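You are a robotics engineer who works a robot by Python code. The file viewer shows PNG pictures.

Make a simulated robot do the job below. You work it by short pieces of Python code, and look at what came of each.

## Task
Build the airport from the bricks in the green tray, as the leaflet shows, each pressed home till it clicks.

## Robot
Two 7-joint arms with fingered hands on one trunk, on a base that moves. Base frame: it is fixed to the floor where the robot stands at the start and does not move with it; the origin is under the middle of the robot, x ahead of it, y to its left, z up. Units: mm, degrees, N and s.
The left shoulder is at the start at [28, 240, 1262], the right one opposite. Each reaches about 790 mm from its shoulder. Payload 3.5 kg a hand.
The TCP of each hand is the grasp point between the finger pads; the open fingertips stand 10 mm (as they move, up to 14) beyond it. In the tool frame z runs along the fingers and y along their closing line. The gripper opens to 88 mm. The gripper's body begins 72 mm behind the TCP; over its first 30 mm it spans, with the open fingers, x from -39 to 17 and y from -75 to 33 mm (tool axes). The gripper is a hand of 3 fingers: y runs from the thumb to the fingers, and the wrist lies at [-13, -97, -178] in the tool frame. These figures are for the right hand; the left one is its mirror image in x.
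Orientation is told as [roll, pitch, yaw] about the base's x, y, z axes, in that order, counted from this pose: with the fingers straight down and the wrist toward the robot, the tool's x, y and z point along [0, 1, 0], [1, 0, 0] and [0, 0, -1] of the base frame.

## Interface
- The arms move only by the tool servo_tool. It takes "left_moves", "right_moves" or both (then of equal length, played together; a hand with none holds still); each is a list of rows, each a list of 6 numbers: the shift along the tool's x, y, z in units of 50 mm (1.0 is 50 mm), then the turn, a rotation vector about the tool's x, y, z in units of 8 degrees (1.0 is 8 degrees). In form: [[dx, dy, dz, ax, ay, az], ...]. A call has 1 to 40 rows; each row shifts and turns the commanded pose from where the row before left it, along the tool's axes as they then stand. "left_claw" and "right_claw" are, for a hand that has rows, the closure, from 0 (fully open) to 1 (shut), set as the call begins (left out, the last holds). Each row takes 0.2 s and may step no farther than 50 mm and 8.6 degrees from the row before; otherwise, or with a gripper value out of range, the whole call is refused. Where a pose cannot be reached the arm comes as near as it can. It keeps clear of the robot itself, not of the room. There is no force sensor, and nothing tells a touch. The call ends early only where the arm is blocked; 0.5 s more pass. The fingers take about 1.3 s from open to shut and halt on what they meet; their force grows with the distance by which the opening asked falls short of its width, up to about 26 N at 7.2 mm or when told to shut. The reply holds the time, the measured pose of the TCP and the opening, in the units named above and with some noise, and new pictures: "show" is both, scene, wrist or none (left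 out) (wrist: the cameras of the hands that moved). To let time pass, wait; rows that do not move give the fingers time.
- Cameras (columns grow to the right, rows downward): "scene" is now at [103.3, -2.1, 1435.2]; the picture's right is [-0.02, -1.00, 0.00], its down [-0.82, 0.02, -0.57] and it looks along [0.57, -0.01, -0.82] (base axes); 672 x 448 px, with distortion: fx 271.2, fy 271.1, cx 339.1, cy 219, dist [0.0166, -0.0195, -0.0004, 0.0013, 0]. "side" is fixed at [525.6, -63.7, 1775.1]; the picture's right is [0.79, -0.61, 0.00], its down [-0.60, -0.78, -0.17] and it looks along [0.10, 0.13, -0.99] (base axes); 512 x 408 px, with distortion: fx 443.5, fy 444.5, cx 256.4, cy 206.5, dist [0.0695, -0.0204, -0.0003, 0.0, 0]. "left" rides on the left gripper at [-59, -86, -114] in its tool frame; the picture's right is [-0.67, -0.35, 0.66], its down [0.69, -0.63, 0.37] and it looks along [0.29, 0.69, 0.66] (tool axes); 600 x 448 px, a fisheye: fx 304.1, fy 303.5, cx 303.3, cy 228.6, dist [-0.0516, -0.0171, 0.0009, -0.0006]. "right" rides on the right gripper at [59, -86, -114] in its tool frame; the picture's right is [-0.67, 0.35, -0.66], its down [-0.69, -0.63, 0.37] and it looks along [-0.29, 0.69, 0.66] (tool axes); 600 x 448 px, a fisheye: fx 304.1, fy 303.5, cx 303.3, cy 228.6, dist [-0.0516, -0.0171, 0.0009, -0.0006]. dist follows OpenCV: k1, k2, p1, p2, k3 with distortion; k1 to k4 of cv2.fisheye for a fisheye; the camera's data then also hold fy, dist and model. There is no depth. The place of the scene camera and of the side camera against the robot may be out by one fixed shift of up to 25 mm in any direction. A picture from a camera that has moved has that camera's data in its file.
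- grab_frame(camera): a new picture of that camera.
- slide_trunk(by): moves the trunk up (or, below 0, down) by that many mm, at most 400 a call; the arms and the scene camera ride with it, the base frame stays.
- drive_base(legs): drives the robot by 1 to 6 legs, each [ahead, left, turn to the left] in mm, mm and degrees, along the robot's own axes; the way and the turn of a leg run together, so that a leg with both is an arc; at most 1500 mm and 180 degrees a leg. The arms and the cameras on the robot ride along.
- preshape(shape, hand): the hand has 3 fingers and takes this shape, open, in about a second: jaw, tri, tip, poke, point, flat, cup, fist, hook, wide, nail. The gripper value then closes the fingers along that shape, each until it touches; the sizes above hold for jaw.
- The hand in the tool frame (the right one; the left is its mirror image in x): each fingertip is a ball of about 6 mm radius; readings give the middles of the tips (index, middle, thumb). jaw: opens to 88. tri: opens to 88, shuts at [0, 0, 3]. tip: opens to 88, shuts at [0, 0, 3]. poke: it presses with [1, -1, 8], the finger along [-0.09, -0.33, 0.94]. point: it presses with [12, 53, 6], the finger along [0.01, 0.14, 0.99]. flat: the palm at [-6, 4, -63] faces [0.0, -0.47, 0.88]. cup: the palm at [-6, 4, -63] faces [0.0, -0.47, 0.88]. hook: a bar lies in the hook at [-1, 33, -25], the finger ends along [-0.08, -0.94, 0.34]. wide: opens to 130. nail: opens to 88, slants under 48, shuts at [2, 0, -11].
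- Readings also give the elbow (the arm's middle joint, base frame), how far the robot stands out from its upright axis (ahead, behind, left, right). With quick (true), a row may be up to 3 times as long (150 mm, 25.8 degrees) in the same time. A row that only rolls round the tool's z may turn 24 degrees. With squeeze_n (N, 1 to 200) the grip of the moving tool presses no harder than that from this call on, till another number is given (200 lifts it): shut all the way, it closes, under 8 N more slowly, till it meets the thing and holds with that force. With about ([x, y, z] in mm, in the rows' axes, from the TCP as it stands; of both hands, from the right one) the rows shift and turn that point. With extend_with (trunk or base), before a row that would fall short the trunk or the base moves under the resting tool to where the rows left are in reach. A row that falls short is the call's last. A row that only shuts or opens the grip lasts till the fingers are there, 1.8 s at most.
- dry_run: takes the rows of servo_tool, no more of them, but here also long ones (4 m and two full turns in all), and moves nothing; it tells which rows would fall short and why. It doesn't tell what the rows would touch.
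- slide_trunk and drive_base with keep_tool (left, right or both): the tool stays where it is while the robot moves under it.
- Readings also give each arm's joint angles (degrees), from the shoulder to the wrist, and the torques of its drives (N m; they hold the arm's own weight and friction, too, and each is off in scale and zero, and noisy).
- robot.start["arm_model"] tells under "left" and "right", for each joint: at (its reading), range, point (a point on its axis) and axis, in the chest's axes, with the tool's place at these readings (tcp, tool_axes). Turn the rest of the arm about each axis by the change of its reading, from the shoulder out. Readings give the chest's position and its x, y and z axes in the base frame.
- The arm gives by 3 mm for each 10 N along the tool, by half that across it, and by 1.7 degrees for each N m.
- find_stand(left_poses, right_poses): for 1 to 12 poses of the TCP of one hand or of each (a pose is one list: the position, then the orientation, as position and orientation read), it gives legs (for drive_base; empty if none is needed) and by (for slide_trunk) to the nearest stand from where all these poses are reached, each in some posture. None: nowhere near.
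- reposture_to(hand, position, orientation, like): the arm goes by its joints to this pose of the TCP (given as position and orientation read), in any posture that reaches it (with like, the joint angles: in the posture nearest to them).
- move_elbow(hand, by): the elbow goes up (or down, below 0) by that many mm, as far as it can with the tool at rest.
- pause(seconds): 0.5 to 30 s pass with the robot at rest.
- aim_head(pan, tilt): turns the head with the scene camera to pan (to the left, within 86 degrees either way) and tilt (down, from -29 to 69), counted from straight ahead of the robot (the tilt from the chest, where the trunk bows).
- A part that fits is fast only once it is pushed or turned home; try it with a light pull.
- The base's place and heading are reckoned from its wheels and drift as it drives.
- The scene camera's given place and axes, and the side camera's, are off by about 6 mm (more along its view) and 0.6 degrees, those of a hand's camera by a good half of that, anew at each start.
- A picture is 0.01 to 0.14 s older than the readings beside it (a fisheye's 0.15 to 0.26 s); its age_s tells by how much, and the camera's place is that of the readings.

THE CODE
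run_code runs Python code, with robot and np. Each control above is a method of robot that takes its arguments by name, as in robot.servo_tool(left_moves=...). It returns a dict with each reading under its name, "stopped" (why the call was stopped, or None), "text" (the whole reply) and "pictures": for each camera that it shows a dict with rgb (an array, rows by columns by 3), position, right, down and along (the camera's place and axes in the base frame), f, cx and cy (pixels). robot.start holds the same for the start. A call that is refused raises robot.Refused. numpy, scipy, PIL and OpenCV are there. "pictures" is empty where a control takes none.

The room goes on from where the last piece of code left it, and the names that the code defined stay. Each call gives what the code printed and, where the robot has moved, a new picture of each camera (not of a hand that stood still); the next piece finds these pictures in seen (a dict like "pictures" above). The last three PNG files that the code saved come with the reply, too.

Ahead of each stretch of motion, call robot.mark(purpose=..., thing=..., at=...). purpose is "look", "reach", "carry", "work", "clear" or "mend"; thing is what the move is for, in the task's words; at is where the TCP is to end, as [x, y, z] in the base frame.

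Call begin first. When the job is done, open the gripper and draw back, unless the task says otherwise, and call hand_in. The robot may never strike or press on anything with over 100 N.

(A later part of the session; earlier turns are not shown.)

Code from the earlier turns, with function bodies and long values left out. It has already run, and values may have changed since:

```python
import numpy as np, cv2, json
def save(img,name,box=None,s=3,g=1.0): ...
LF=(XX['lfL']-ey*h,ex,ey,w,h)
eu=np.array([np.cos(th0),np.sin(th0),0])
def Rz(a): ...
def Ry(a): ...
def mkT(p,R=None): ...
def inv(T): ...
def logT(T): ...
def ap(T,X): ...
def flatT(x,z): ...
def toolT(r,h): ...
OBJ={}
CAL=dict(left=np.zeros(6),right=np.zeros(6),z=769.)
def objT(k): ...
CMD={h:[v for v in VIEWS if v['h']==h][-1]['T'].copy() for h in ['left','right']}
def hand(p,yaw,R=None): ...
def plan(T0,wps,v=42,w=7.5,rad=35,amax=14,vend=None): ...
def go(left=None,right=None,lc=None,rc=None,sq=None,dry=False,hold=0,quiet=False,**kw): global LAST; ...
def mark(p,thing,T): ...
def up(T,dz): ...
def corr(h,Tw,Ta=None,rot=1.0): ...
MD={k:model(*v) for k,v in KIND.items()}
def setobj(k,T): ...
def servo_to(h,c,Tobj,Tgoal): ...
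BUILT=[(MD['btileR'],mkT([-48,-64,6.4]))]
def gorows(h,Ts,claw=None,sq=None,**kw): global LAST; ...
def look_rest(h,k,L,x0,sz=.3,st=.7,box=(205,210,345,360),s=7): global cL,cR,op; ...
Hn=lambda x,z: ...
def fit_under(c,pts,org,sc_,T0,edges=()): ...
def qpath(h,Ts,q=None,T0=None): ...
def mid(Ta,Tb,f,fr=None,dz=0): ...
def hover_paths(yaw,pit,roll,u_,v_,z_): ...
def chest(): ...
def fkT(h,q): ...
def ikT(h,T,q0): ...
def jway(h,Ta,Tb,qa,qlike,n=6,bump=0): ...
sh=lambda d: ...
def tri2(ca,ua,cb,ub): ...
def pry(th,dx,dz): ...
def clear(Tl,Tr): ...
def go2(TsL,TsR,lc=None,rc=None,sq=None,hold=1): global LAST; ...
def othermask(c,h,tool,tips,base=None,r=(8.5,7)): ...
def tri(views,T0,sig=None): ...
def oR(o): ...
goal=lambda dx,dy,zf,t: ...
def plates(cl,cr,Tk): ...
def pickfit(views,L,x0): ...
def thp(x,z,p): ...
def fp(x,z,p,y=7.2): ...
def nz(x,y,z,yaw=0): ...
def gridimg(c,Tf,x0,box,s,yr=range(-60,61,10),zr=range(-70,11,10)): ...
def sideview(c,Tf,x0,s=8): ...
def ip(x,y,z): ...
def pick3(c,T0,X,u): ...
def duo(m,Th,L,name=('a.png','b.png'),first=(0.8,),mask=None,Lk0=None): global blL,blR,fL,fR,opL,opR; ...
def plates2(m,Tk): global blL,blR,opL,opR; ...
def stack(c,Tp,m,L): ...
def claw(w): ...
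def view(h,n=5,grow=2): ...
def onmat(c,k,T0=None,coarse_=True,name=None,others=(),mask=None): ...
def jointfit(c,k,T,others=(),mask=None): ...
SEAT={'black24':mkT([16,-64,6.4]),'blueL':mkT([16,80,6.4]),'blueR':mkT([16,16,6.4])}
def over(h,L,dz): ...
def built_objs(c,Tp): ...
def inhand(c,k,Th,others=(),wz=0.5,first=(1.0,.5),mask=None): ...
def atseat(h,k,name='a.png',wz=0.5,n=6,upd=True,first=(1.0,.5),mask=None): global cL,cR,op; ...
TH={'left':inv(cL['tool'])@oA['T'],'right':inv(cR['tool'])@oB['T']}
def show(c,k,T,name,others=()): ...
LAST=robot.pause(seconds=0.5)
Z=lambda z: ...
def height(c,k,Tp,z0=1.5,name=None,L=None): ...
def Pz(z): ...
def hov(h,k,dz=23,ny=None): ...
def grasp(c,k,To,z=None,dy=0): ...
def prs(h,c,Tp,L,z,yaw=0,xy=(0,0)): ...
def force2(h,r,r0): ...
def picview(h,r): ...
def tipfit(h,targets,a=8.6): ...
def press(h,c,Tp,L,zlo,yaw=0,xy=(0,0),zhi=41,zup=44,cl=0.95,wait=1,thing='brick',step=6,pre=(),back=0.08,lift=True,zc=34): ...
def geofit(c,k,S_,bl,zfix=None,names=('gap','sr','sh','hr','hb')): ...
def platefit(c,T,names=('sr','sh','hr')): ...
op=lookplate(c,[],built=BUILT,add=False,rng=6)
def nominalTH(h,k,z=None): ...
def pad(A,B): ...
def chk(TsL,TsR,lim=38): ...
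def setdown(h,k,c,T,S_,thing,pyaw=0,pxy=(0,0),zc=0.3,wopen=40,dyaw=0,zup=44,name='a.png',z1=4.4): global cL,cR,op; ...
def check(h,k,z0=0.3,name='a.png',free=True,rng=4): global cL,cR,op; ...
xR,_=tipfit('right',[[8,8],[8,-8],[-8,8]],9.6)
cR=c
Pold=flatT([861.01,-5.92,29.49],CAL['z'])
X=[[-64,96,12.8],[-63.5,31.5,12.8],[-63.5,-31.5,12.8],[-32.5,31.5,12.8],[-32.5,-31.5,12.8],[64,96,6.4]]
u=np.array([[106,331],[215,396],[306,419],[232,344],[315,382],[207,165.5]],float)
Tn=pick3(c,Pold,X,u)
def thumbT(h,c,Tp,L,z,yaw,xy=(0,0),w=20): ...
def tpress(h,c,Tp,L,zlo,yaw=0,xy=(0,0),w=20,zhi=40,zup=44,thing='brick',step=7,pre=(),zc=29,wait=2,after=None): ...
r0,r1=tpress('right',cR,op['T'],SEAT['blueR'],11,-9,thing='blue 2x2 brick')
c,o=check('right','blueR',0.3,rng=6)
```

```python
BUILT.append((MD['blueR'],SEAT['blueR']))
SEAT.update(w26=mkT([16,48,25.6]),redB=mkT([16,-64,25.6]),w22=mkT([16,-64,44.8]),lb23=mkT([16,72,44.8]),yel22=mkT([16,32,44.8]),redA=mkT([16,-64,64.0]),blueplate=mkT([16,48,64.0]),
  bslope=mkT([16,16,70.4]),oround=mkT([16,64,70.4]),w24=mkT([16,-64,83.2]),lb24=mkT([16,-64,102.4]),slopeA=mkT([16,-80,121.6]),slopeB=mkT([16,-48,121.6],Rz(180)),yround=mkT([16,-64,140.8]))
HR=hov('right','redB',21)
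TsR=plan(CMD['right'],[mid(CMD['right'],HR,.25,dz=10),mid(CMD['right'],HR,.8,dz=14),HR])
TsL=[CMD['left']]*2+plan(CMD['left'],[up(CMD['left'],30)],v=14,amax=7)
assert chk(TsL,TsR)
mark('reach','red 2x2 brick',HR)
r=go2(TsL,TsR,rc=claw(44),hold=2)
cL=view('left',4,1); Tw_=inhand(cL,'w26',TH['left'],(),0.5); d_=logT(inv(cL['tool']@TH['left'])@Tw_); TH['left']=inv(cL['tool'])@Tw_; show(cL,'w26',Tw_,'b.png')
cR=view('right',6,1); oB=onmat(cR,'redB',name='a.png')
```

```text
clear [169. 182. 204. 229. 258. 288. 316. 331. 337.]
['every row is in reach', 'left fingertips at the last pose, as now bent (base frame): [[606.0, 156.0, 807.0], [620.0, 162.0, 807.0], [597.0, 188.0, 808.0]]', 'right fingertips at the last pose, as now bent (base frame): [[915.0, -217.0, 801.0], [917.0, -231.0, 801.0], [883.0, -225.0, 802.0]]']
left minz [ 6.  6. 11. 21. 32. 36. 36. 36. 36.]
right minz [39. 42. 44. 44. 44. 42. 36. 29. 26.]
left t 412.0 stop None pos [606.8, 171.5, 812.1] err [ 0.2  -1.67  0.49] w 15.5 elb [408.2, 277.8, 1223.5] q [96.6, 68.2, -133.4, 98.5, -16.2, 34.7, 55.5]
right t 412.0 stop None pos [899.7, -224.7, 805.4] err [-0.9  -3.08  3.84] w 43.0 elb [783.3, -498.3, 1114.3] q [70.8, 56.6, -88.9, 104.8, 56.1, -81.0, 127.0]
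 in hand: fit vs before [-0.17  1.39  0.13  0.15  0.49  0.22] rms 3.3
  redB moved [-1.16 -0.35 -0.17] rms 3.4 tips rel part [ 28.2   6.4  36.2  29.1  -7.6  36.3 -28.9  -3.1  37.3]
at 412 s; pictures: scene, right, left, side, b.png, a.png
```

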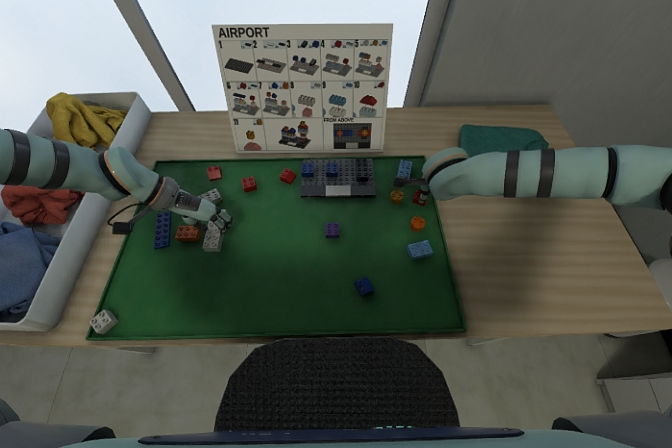

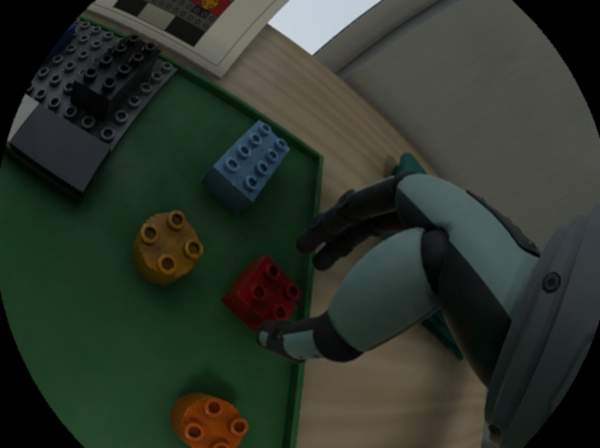

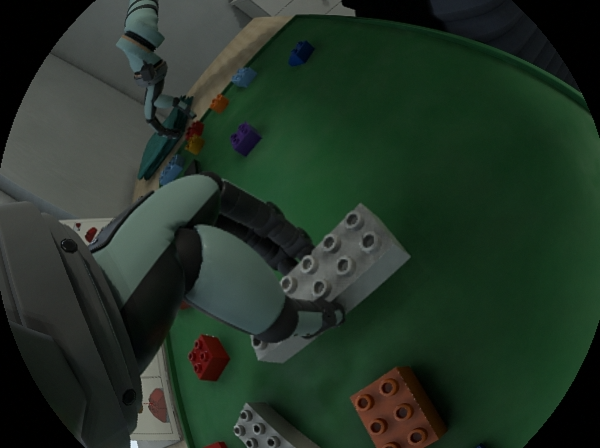

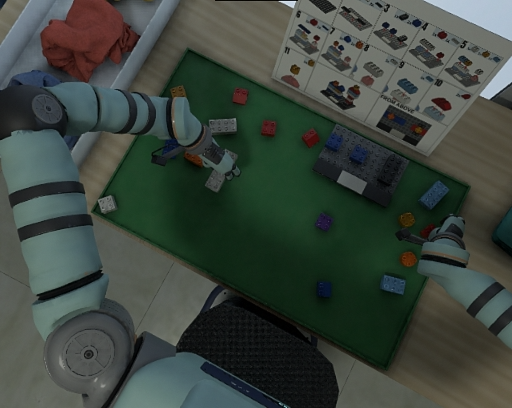

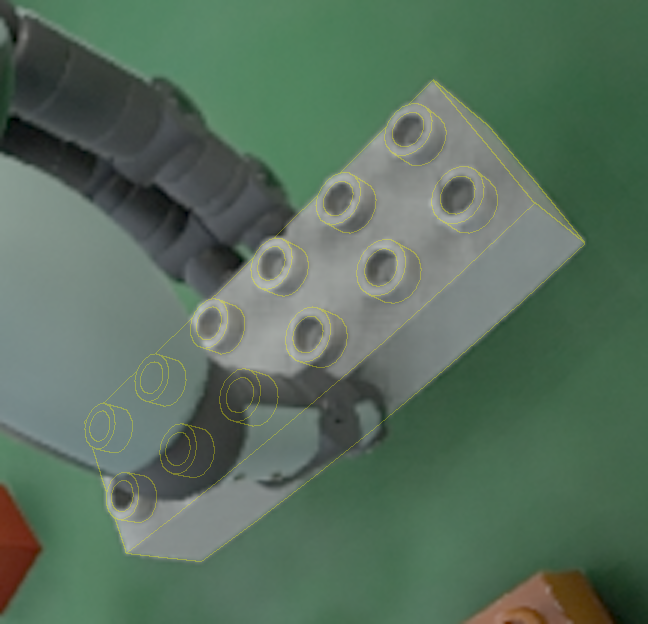

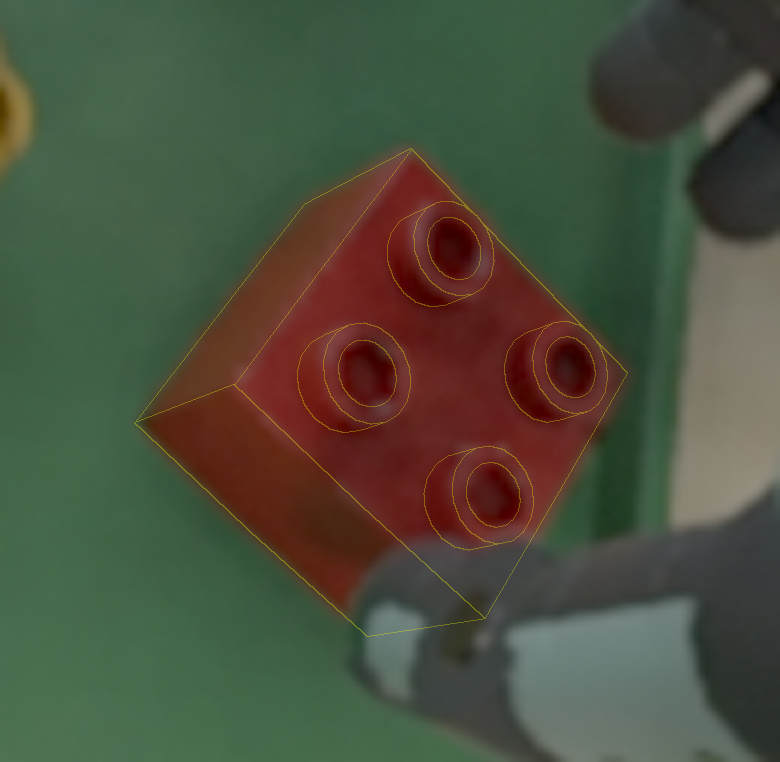

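```python
print(LAST['left_fingertips'])
setobj('redB',oB['T']); GR=grasp(cR,'redB',oB['T'])
HL=corr('left',over('left',SEAT['w26'],9.5),Ta=cL['tool'])
TsL=plan(CMD['left'],[mid(CMD['left'],HL,.25,dz=14),mid(CMD['left'],HL,.85,dz=13),HL],v=36,amax=10,rad=22)
TsR=[CMD['right']]*4+plan(CMD['right'],[up(GR,10),GR],rad=5,amax=8)
print([round(ap(T_@TH['left'],[0,0,0])[2]-CAL['z']) for T_ in TsL])
assert chk(TsL,TsR)
mark('carry','white 2x6 brick',HL)
r=go2(TsL,TsR,hold=2)
c,T,S_=atseat('left','w26')
cR=view('right',6,1); oB=onmat(cR,'redB',coarse_=False)
```

```text
[[-4.8, 14.0, 3.9], [9.0, 14.3, 4.2], [-0.2, -19.0, 2.7]]
[32, 34, 37, 42, 45, 46, 46, 46, 47, 47, 47, 47, 44, 39, 36, 35]
clear [333. 325. 310. 290. 272. 255. 242. 231. 221. 203. 172. 143. 116.  99.  89.  86.]
['every row is in reach', 'left fingertips at the last pose, as now bent (base frame): [[891.0, 47.0, 812.0], [885.0, 60.0, 812.0], [859.0, 38.0, 813.0]]', 'right fingertips at the last pose, as now bent (base frame): [[927.0, -214.0, 776.0], [928.0, -228.0, 776.0], [871.0, -223.0, 777.0]]']
left minz [37. 40. 43. 48. 51. 52. 52. 52. 52. 52. 52. 52. 49. 44. 41. 40.]
right minz [26. 26. 26. 26. 23. 14.  5.  1.  1.  1.  1.  1.  1.  1.  1.  1.]
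left t 416.9 stop None pos [877.4, 46.5, 816.8] err [ 0.06 -0.45  0.98] w 14.9 elb [581.7, 108.2, 1189.8] q [102.3, 20.9, -124.5, 71.4, 70.9, -42.7, 112.9]
right t 416.9 stop None pos [900.4, -221.3, 778.2] err [-0.18 -1.68  1.54] w 43.0 elb [785.6, -492.9, 1100.1] q [69.0, 54.0, -89.8, 101.8, 52.8, -79.8, 128.6]
 plate search [ 0.5   1.5  -0.75] [877.59  -2.25 766.09   0.09  -0.1   24.26] rms 4.42
 in hand: fit vs before [ 0.13 -0.14 -0.07 -1.67  0.19  1.2 ] rms 5.0
 rel seat [ 1.03 -0.31 10.1  -1.45  0.23  1.23] | by hold [ 0.92 -0.15 10.14  0.21  0.04  0.03]
  redB moved [0.34 0.48 0.44] rms 2.9 tips rel part [ 29.2   8.9   9.9  29.8  -5.1   9.9 -28.1   0.4  10.6]
at 417 s; pictures: scene, right, left, side, a.png
```

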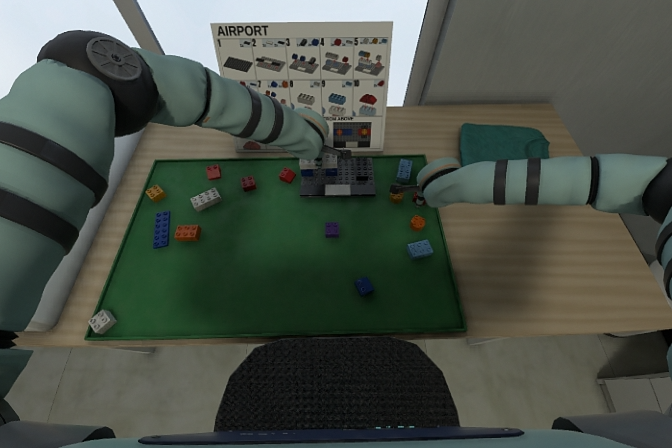

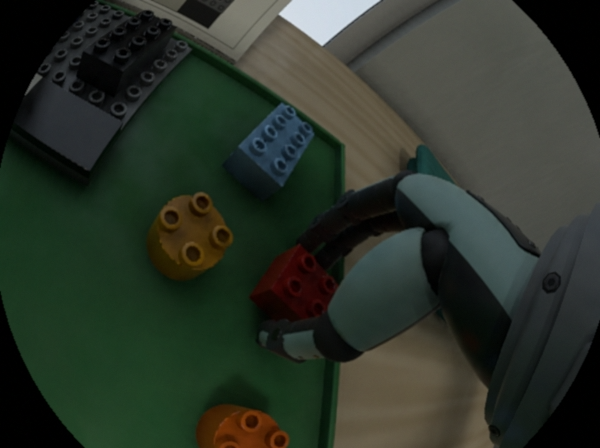

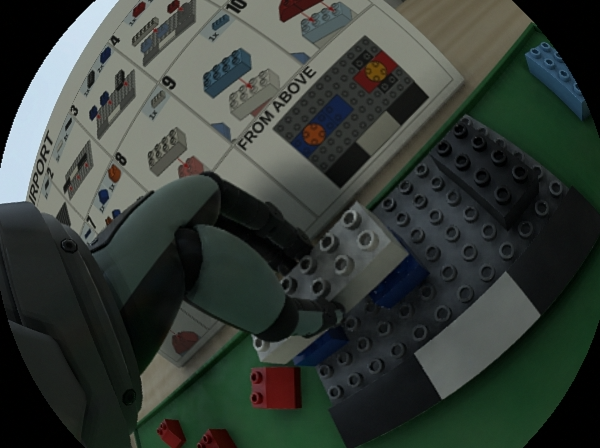

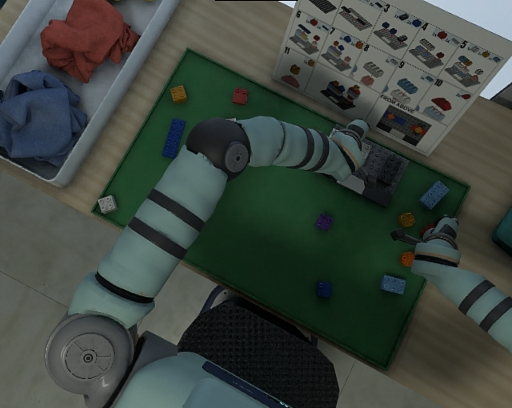

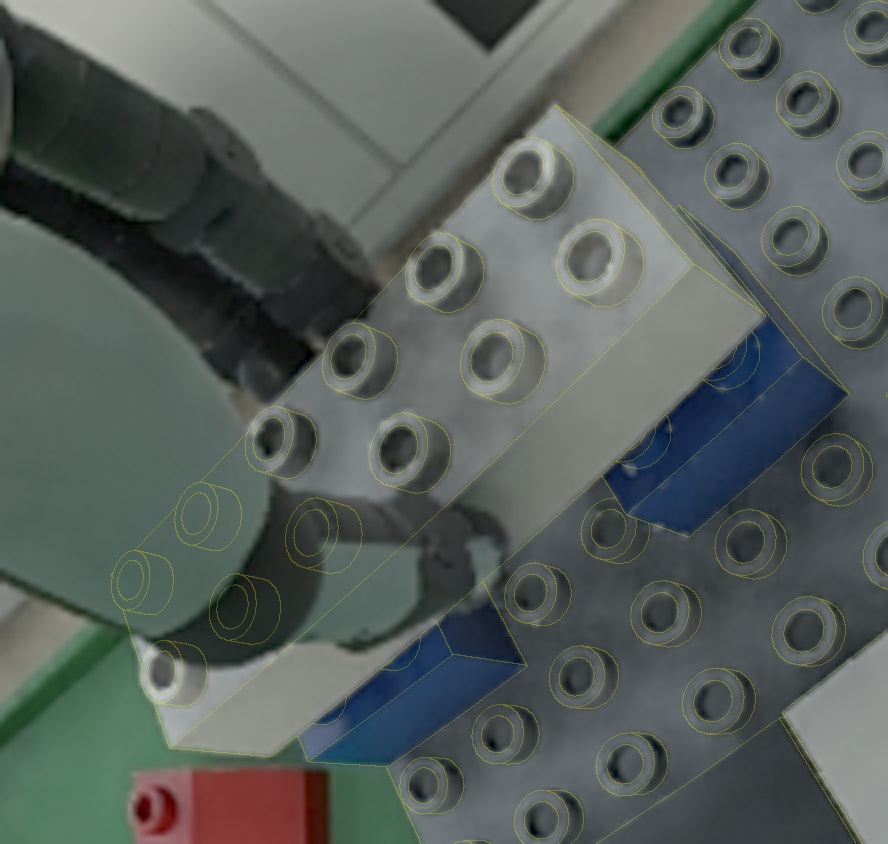

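```python
setobj('plate',op['T'])
A1=servo_to('left',c,T,S_@mkT([0,0,6.0])); GR=grasp(cR,'redB',oB['T'])
mark('carry','white 2x6 brick',A1)
r=go2([mid(CMD['left'],A1,.5),A1,A1],[GR]*3,rc=claw(14),sq=200,hold=1)
print(r['right_fingertips'],r['left_fingertips'])
c,T,S_=atseat('left','w26')
```

```text
left t 418.2 stop None pos [875.7, 45.4, 811.9] err [-0.65 -0.96  0.25] w 15.9 elb [584.1, 106.9, 1184.8] q [101.9, 20.2, -124.9, 71.1, 70.2, -43.0, 112.2]
right t 418.2 stop None pos [899.1, -222.6, 780.7] err [-0.69 -1.97  2.42] w 22.9 elb [782.8, -492.1, 1098.3] q [69.1, 54.4, -89.8, 102.4, 52.7, -79.6, 128.1]
[[5.9, 19.5, 3.3], [-9.6, 19.0, 2.6], [-0.5, -19.2, 2.3]] [[-4.6, 13.9, 2.8], [10.6, 13.6, 4.3], [-0.2, -19.0, 2.7]]
 plate search [0.5 0.  0.5] [878.23  -2.5  766.06  -0.02  -0.03  24.21] rms 4.43
 in hand: fit vs before [-0.08  0.11  0.24  0.81 -0.08 -0.52] rms 4.3
 rel seat [-0.35  0.59  5.18  0.8  -0.12 -0.57] | by hold [-0.36  0.41  5.06 -0.01 -0.04 -0.05]
at 418 s; pictures: scene, right, left, side, a.png
```

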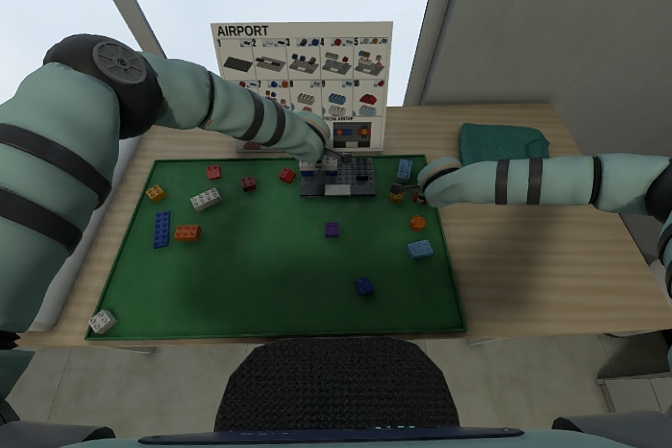

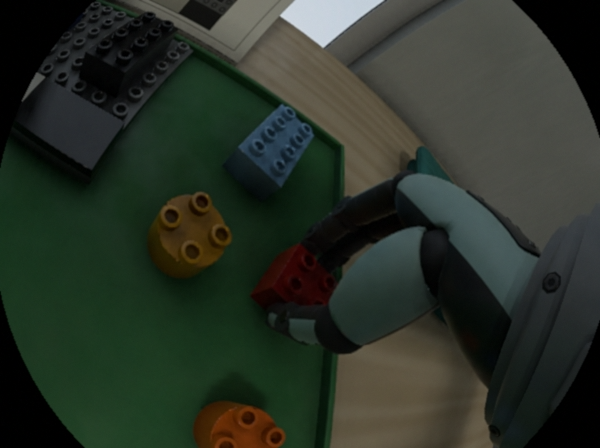

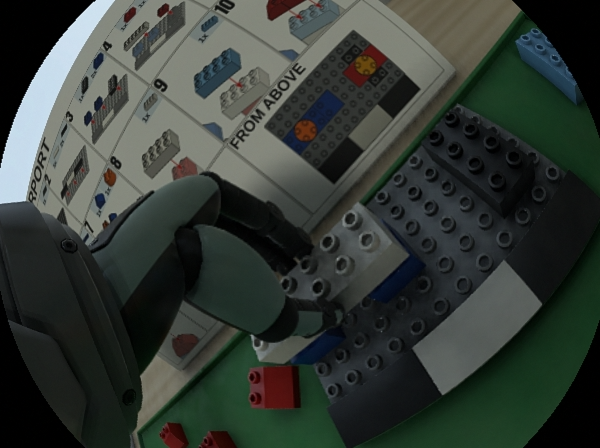

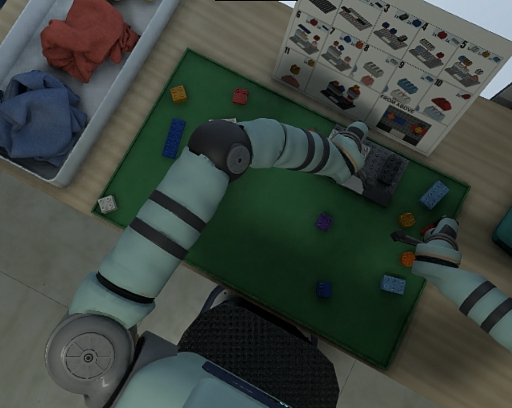

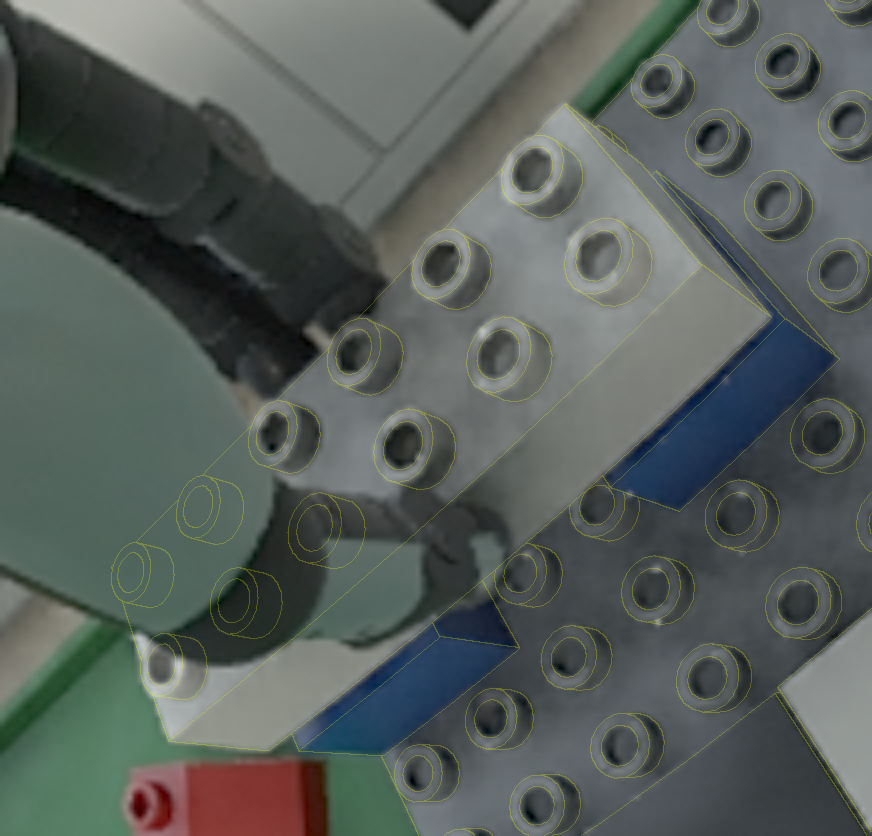

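```python
def toff(yaw,xy=(0,0),w=20): return np.array(xy,float)+(w/2+7.3)*np.array([np.cos(np.radians(yaw)),np.sin(np.radians(yaw))])
c,o=setdown('left','w26',c,T,S_,'white 2x6 brick',-8,toff(-8,(0,-32)),zc=0.0)
print(LAST['right_width'],LAST['right_fingertips'])
```

```text
left t 419.1 stop None pos [876.6, 45.3, 809.3] err [-0.27 -0.9   2.79] w 15.6 tips [[-5.1, 13.6, 3.8], [9.0, 14.3, 4.0], [-0.2, -19.0, 2.7]] tq [12.56, 4.52, 2.33, -0.71, 0.02, 0.69, 0.0]
left t 420.9 stop None pos [901.1, 22.4, 836.1] err [-1.25 -1.09  0.43] w 39.6 tips [[-5.0, 26.2, 2.9], [9.0, 26.4, 3.2], [0.2, -27.0, 3.1]] tq [15.45, 7.37, 2.41, -2.98, -0.27, 0.21, 0.02]
 set force [1.6 2.7 5.5]
 plate search [ 0.   -1.   -0.25] [877.64  -2.89 765.78  -0.15  -0.32  24.19] rms 4.37
 free fit [-0.13 -0.4   3.82  0.01  0.55 -0.15] 5.03
 on seat [ 0.05 -0.07  3.41  0.3   0.59 -0.02] rms 5.1
22.4 [[7.0, 19.2, 3.3], [-9.0, 17.9, 3.2], [2.8, -18.9, 2.3]]
at 421 s; pictures: scene, left, side, a.png
```

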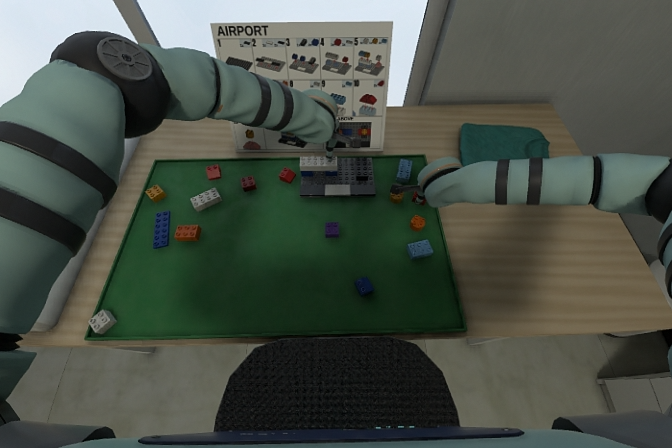

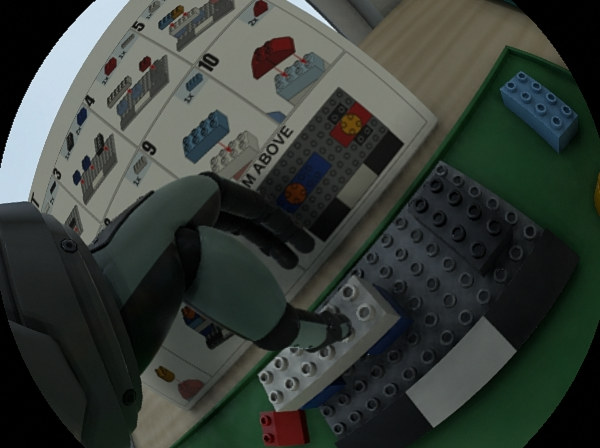

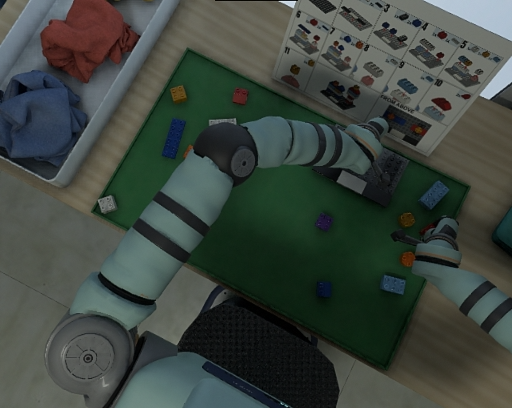

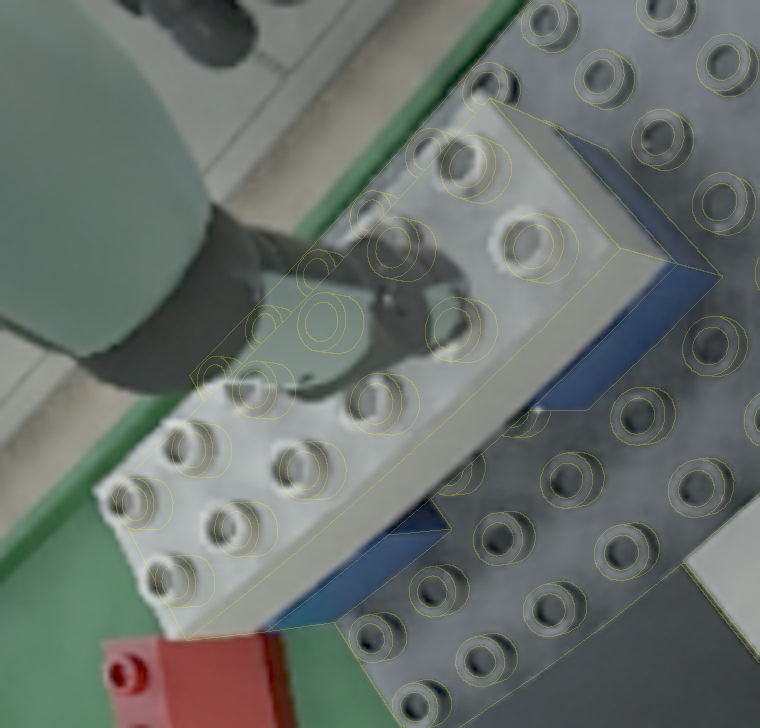

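```python
def tpress2(h,c,Tp,L,spots,zlo,yaw=0,w=20,zhi=38,zup=44,thing='brick',step=7,zmid=37):
    """thumb presses at several nests in turn"""
    rs=[]
    for i,xy in enumerate(spots):
        B1=thumbT(h,c,Tp,L,zhi if i==0 else zmid,yaw,xy,w) if i==0 else mkT(B1[:3,3]+Tp[:3,:3]@np.array([xy[0]-spots[i-1][0],xy[1]-spots[i-1][1],0]),B1[:3,:3])
        B2=up(B1,zlo-zhi)
        if i==0: Ts=plan(CMD[h],[B1]); Ts+=[B1]*max(0,2-len(Ts))
        else: Ts=plan(CMD[h],[up(CMD[h],zhi+1-zlo),up(B1,1),B1],v=22,amax=12,rad=3)
        mark('work',thing,B2)
        rs.append(gorows(h,Ts+plan(B1,[B2],v=step,amax=step),claw=claw(w) if i==0 else None,sq=200,show='wrist'))
    B3=up(B1,zup-zhi); r1=gorows(h,plan(B2,[B3],v=16,amax=10)+[B3]*2)
    for r0 in rs: print(' press force',force2(h,r0,r1)[0].round(1),'thumb over seat',(ap(inv(Tp@mkT(L[:3,3]))@toolT(r0,h),np.array(r0[h+'_fingertips'][2]))).round(1))
    return rs,r1
rs,r1=tpress2('left',cL,op['T'],SEAT['w26'],[(0,-32),(0,32)],9,-8,thing='white 2x6 brick')
c,o=check('left','w26',0.3,rng=6)
save(np.hstack([r_['pictures']['left']['rgb'][200:400,230:430] for r_ in rs]),'b.png',[0,0,400,200],3,0.55)
```

```text
left t 423.0 stop None pos [900.3, 20.7, 820.2] err [-2.14 -3.62 20.21] w 20.0 tips [[-5.2, 15.5, 3.8], [9.0, 16.3, 2.5], [0.0, -12.1, 2.0]] tq [-7.75, -4.15, -4.36, 8.7, 1.2, -0.76, -0.39]
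left t 426.1 stop stopped in row 11 (left hand): the arm was blocked; the commanded pose is now the measured one pos [877.9, 83.7, 826.2] err [ 1.68  1.   26.45] w 15.3 tips [[-5.2, 15.5, 3.8], [9.1, 16.8, 3.3], [-0.6, -19.1, 3.6]] tq [7.05, 1.9, 0.47, 2.31, 0.6, 0.09, -0.24]
time_s: 426.1
left_position: [877.9, 83.7, 826.2]
left_orientation: [-0.3, 1.0, 16.2]
left_width: 15.3
left_shape: jaw
left_fingertips: [[-5.2, 15.5, 3.8], [9.1, 16.8, 3.3], [-0.6, -19.1, 3.6]]
left_joint angles: [100.4, 27.2, -122.7, 69.5, 75.3, -33.4, 91.6]
left_joint torques: [7.05, 1.9, 0.47, 2.31, 0.6, 0.09, -0.24]
left_elbow: [568.2, 136.3, 1190.5]
right_position: [901.3, -220.3, 779.5]
right_orientation: [0.2, -0.1, 4.8]
right_width: 20.6
right_shape: jaw
right_fingertips: [[-0.3, 15.1, 2.9], [-9.5, 17.0, 3.1], [-5.5, -18.0, 1.9]]
right_joint angles: [68.9, 54.1, -89.8, 101.8, 52.6, -79.1, 127.9]
right_joint torques: [11.66, 4.3, 1.82, 0.88, -0.28, -0.36, -0.06]
right_elbow: [780.4, -493.9, 1100.1]
left joints allow a turn about the tool's z of: [10.0, -70.0]
trunk travel left (down, up): [-241.0, 213.0]
robot x, y, heading: [334.5, -243.5, 24.6]
stands out: [680.0, 258.0, 322.0, 489.0]
chest position: [347.4, -240.2, 1164.9]
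chest axes: [[0.9004, 0.4165, -0.1255], [-0.4197, 0.9076, 0.0008], [0.1143, 0.052, 0.9921]]
head pan, tilt: [-1.2, 53.2]
stopped in row 11 (left hand): the arm was blocked; the commanded pose is now the measured one
left t 427.9 stop None pos [876.5, 83.2, 856.8] err [ 0.28  0.5  22.05] w 20.6 tips [[-4.6, 17.0, 3.9], [9.1, 16.8, 3.3], [-0.5, -17.2, 2.2]] tq [15.16, 5.79, 2.84, -3.32, -0.21, 0.17, -0.05]
 press force [10.1 -2.6 35. ] thumb over seat [  2.6 -34.3  26.7]
 press force [ 9.4 -0.9  9.1] thumb over seat [ 0.9 32.7 31.8]
 plate search [5.5 5.5 1. ] [879.03   4.28 766.58   1.66   0.08  28.21] rms 7.0
 free fit [-0.97  0.83 -1.92 -1.3   6.14  0.41] 10.7
 on seat [-0.01  0.05 -0.82 -3.13  3.05 -0.41] rms 11.07
at 428 s; pictures: scene, left, side, a.png, b.png
```

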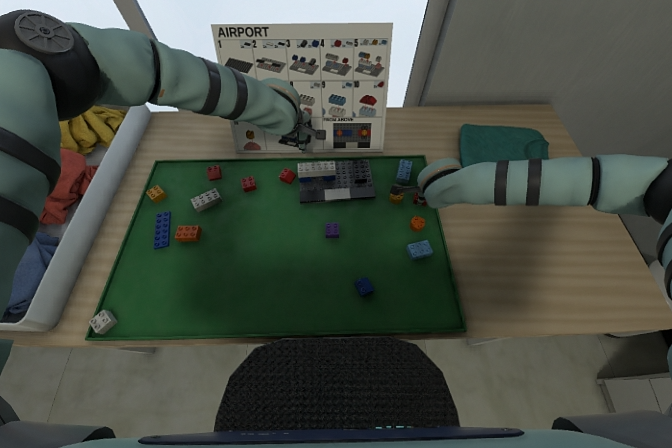

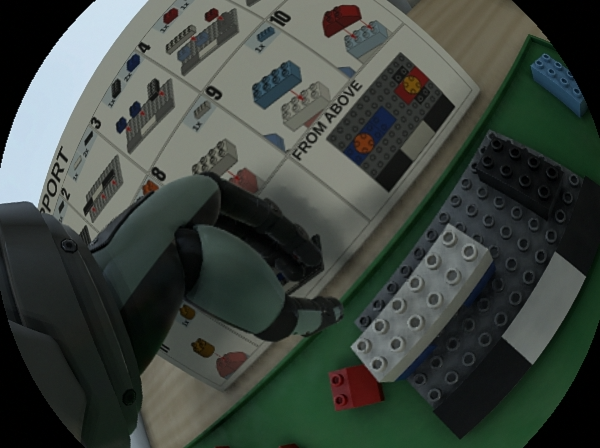

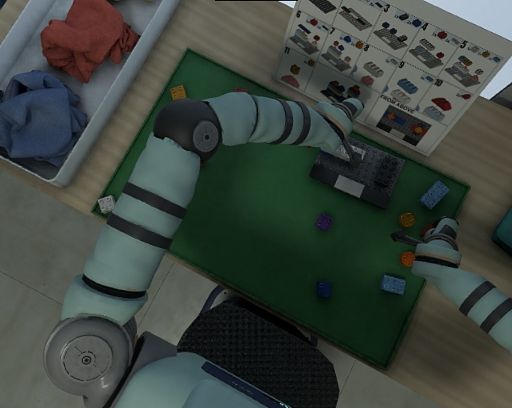

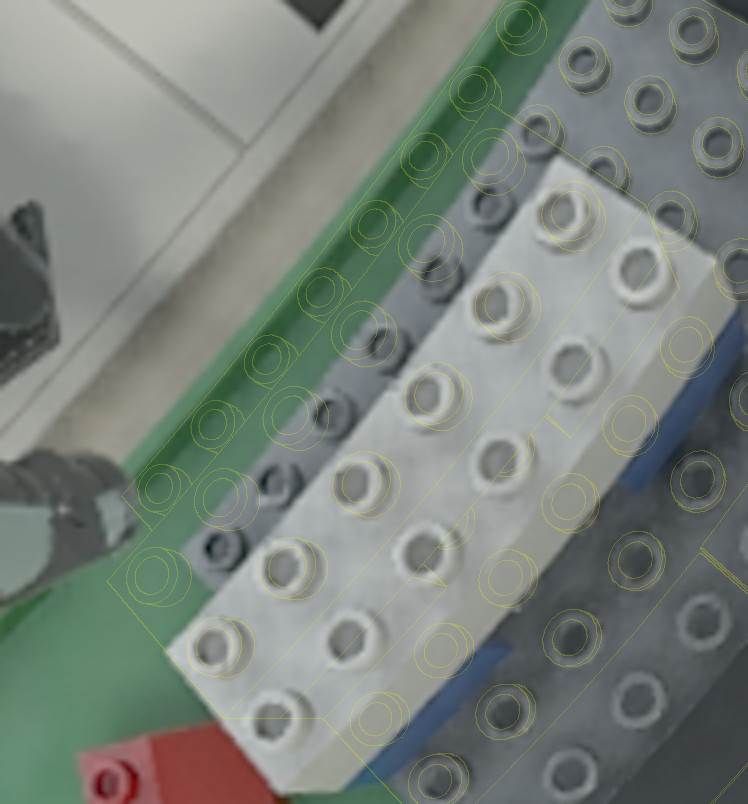

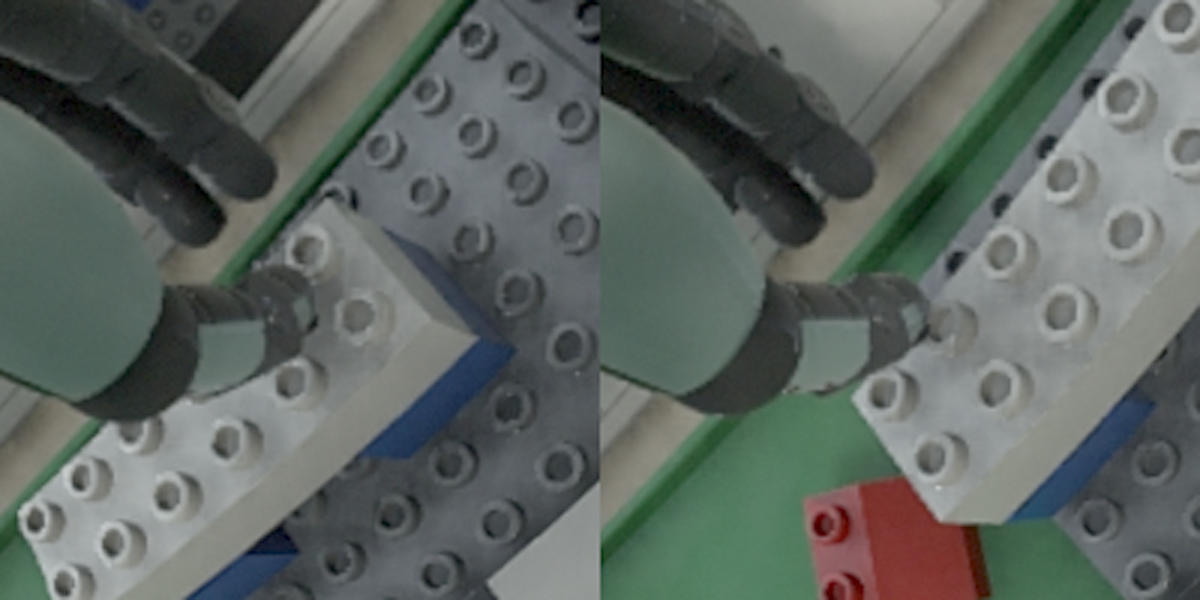

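```python
Tm=toolT(rs[1],'left'); print(Tm[:3,3]-CMD['left'][:3,3])
# the commanded pose became the measured one at the stop, then rose 35 mm
Tc=toolT(r1,'left').copy(); Tc[:3,3]-=np.array([-0.7,-0.4,0.3]); Tc[:3,:3]=Tm[:3,:3]; print(Tc[:3,3],Tm[:3,3])
CMD['left']=Tc
c=view('left',8,1); cL=c
Pold=flatT([877.64,-2.89,24.19],CAL['z'])
X=[[-64,96,12.8],[-63.5,31.5,12.8],[-32.5,31.5,12.8],[-32.5,-31.5,12.8],[64,96,6.4],[64,-96,6.4]]
u=np.array([[462,437],[531,363],[502,334],[553,254],[355,323],[492,130]],float)
Tn=pick3(c,Pold,X,u); setobj('plate',Tn)
c,o=check('left','w26',1,rng=4); print(logT(inv(Pold)@op['T']))
```

```text
[ 1.68  1.   -8.55]
[877.2  83.6 856.5] [877.9  83.7 826.2]
pick [-12.6    4.18   3.97] [-2.   2.4  1.6  0.5  0.4  1.7  2.5 -2.4 -1.2 -1.5 -2.2 -1.5]
 plate search [1.   0.5  0.25] [864.62  -3.57 766.41  -0.04  -0.07  28.35] rms 3.58
 free fit [-0.04 -0.05  1.59  0.04  4.21  0.03] 4.2
 on seat [-0.01 -0.03  1.59  0.08  4.14  0.05] rms 4.19
[-12.15   4.71   0.35  -0.05  -0.06   4.16]
at 428 s; pictures: a.png
```

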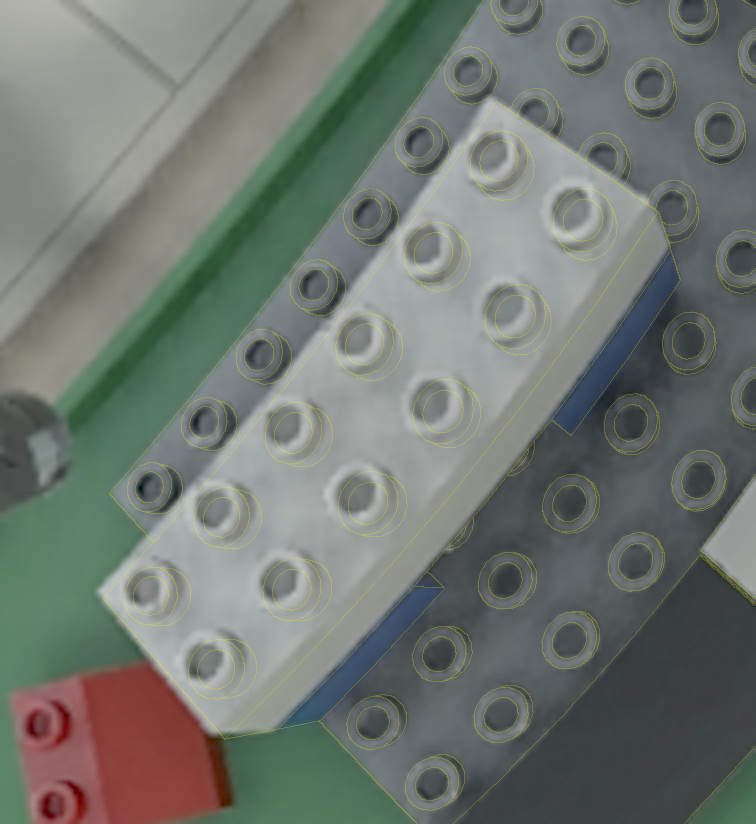

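```python
print(LF)
def thumbT(h,c,Tp,L,z,yaw,xy=(0,0),w=20,lean=0):
    """pose that puts the middle of the thumb tip at xy, z-2.7 over the seat"""
    Tw=Tp@mkT(L[:3,3])@hand([xy[0],xy[1],z-2.7],yaw,Ry(lean))@mkT([0,w/2+7.3,-2.7])
    return corr(h,Tw,Ta=c['tool'])
for ln in (0,12,20,-12):
    B=thumbT('left',cL,op['T'],SEAT['w26'],27,-12,(-6,0),20,ln); Pi=inv(op['T'])
    print(ln,'wrist',ap(Pi@B,[13,-97,-178]).round(),'finger',ap(Pi@B,[0,16,3]).round(),'knuckle',ap(Pi@B,[0,48,-55]).round(),'body',ap(Pi@B,[0,35,-100]).round(),'cam',ap(Pi@B,[-59,-86,-114]).round())
    go(left=[up(B,12),up(B,-16)],dry=True)
```

```text
(array([ 973.  ,  354.26, 1027.78]), array([ 0.41, -0.91,  0.01]), array([-0.44, -0.2 , -0.88]), np.float64(410.8666393205006), np.float64(295.10009717423105))
0 wrist [-63.  78. 232.] finger [43. 42. 49.] knuckle [ 75.  35. 107.] body [ 62.  37. 152.] cam [-68.   5. 168.]
every row is in reach
left fingertips at the last pose, as now bent (base frame): [[885.0, 48.0, 797.0], [881.0, 62.0, 798.0], [851.0, 43.0, 798.0]]
12 wrist [-24.  69. 244.] finger [42. 42. 43.] knuckle [85. 33. 92.] body [ 82.  33. 139.] cam [-43.  -0. 179.]
every row is in reach
left fingertips at the last pose, as now bent (base frame): [[884.0, 48.0, 790.0], [881.0, 61.0, 791.0], [851.0, 43.0, 798.0]]
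20 wrist [  2.  64. 247.] finger [41. 42. 38.] knuckle [90. 32. 81.] body [ 94.  31. 128.] cam [-25.  -4. 184.]
every row is in reach
left fingertips at the last pose, as now bent (base frame): [[883.0, 47.0, 786.0], [879.0, 61.0, 787.0], [851.0, 43.0, 798.0]]
-12 wrist [-98.  85. 212.] finger [42. 42. 56.] knuckle [ 62.  38. 120.] body [ 41.  42. 161.] cam [-91.  10. 151.]
every row is in reach
left fingertips at the last pose, as now bent (base frame): [[885.0, 48.0, 804.0], [880.0, 61.0, 805.0], [851.0, 43.0, 798.0]]
at 428 s; pictures: scene, side
```

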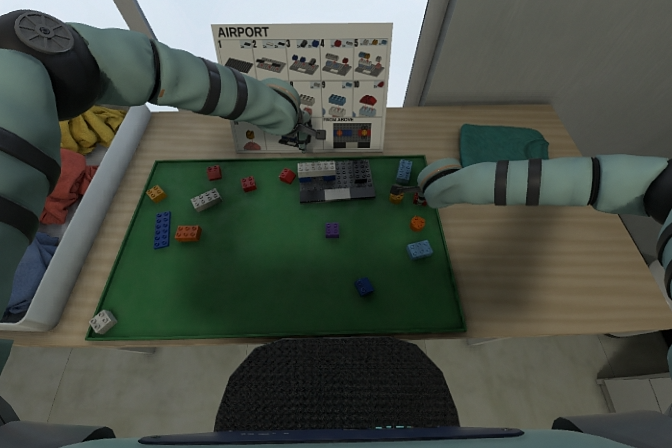

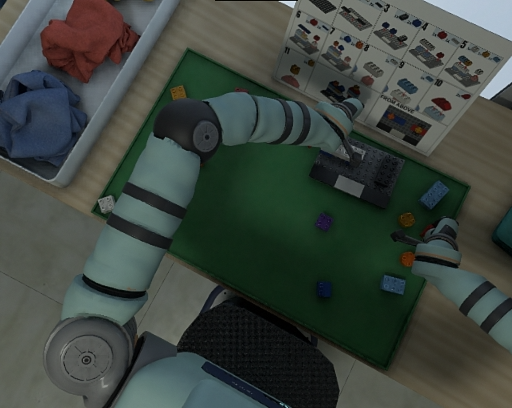

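```python
def tpress(h,c,Tp,L,zlo,yaw=0,xy=(0,0),w=20,lean=18,zhi=38,zup=42,thing='brick',step=6,pre=(),wait=2,pic='b.png'):
    """press with the upright thumb in the nest between four studs, then lift off"""
    B1=thumbT(h,c,Tp,L,zhi,yaw,xy,w,lean); B2=up(B1,zlo-zhi); B3=up(B1,zup-zhi)
    Ts=plan(CMD[h],list(pre)+[B1]); Ts+=[B1]*max(0,wait-len(Ts))
    mark('work',thing,B2)
    r0=gorows(h,Ts+plan(B1,[B2],v=step,amax=step,vend=3.5),claw=claw(w),sq=200,show='wrist')
    if r0['stopped']: CMD[h]=toolT(r0,h)
    r1=gorows(h,plan(CMD[h],[B3],v=18,amax=11)+[B3]*2)
    F,res=force2(h,r0,r1); print(' press force',F.round(1),'thumb over seat',(ap(inv(Tp@mkT(L[:3,3]))@toolT(r0,h),np.array(r0[h+'_fingertips'][2]))).round(1))
    if pic: save(r0['pictures'][h]['rgb'],pic,[230,200,430,400] if h=='left' else [170,200,370,400],4,0.55)
    return r0,r1
r0,r1=tpress('left',cL,op['T'],SEAT['w26'],14,-12,(-5,0),zhi=40,zup=44,thing='white 2x6 brick')
c,o=check('left','w26',1,rng=6)
```

```text
left t 430.6 stop None pos [870.3, 48.5, 815.5] err [ 2.44 -0.97 14.96] w 22.7 tips [[-5.1, 15.9, 3.9], [9.0, 16.1, 3.1], [0.5, -20.8, 1.9]] tq [-5.33, -1.28, -3.57, 4.71, -0.07, -1.92, -0.34]
left t 432.1 stop None pos [868.1, 49.4, 828.6] err [ 0.24 -0.07 -1.94] w 19.4 tips [[-5.1, 15.9, 3.9], [9.0, 16.1, 3.1], [0.1, -15.8, 1.9]] tq [16.52, 7.27, 2.41, -2.85, -0.19, 0.33, 0.0]
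 press force [ 8.6 -3.  33.9] thumb over seat [-6.  -0.2 28.5]
 plate search [ 1.5  -0.5   0.25] [866.3   -3.44 765.64  -0.02  -0.07  28.44] rms 3.79
 free fit [-0.03 -0.09  0.47  0.   -1.05  0.04] 4.14
 on seat [ 0.02  0.    0.32  0.13 -1.07  0.07] rms 4.11
at 432 s; pictures: scene, left, side, b.png, a.png
```

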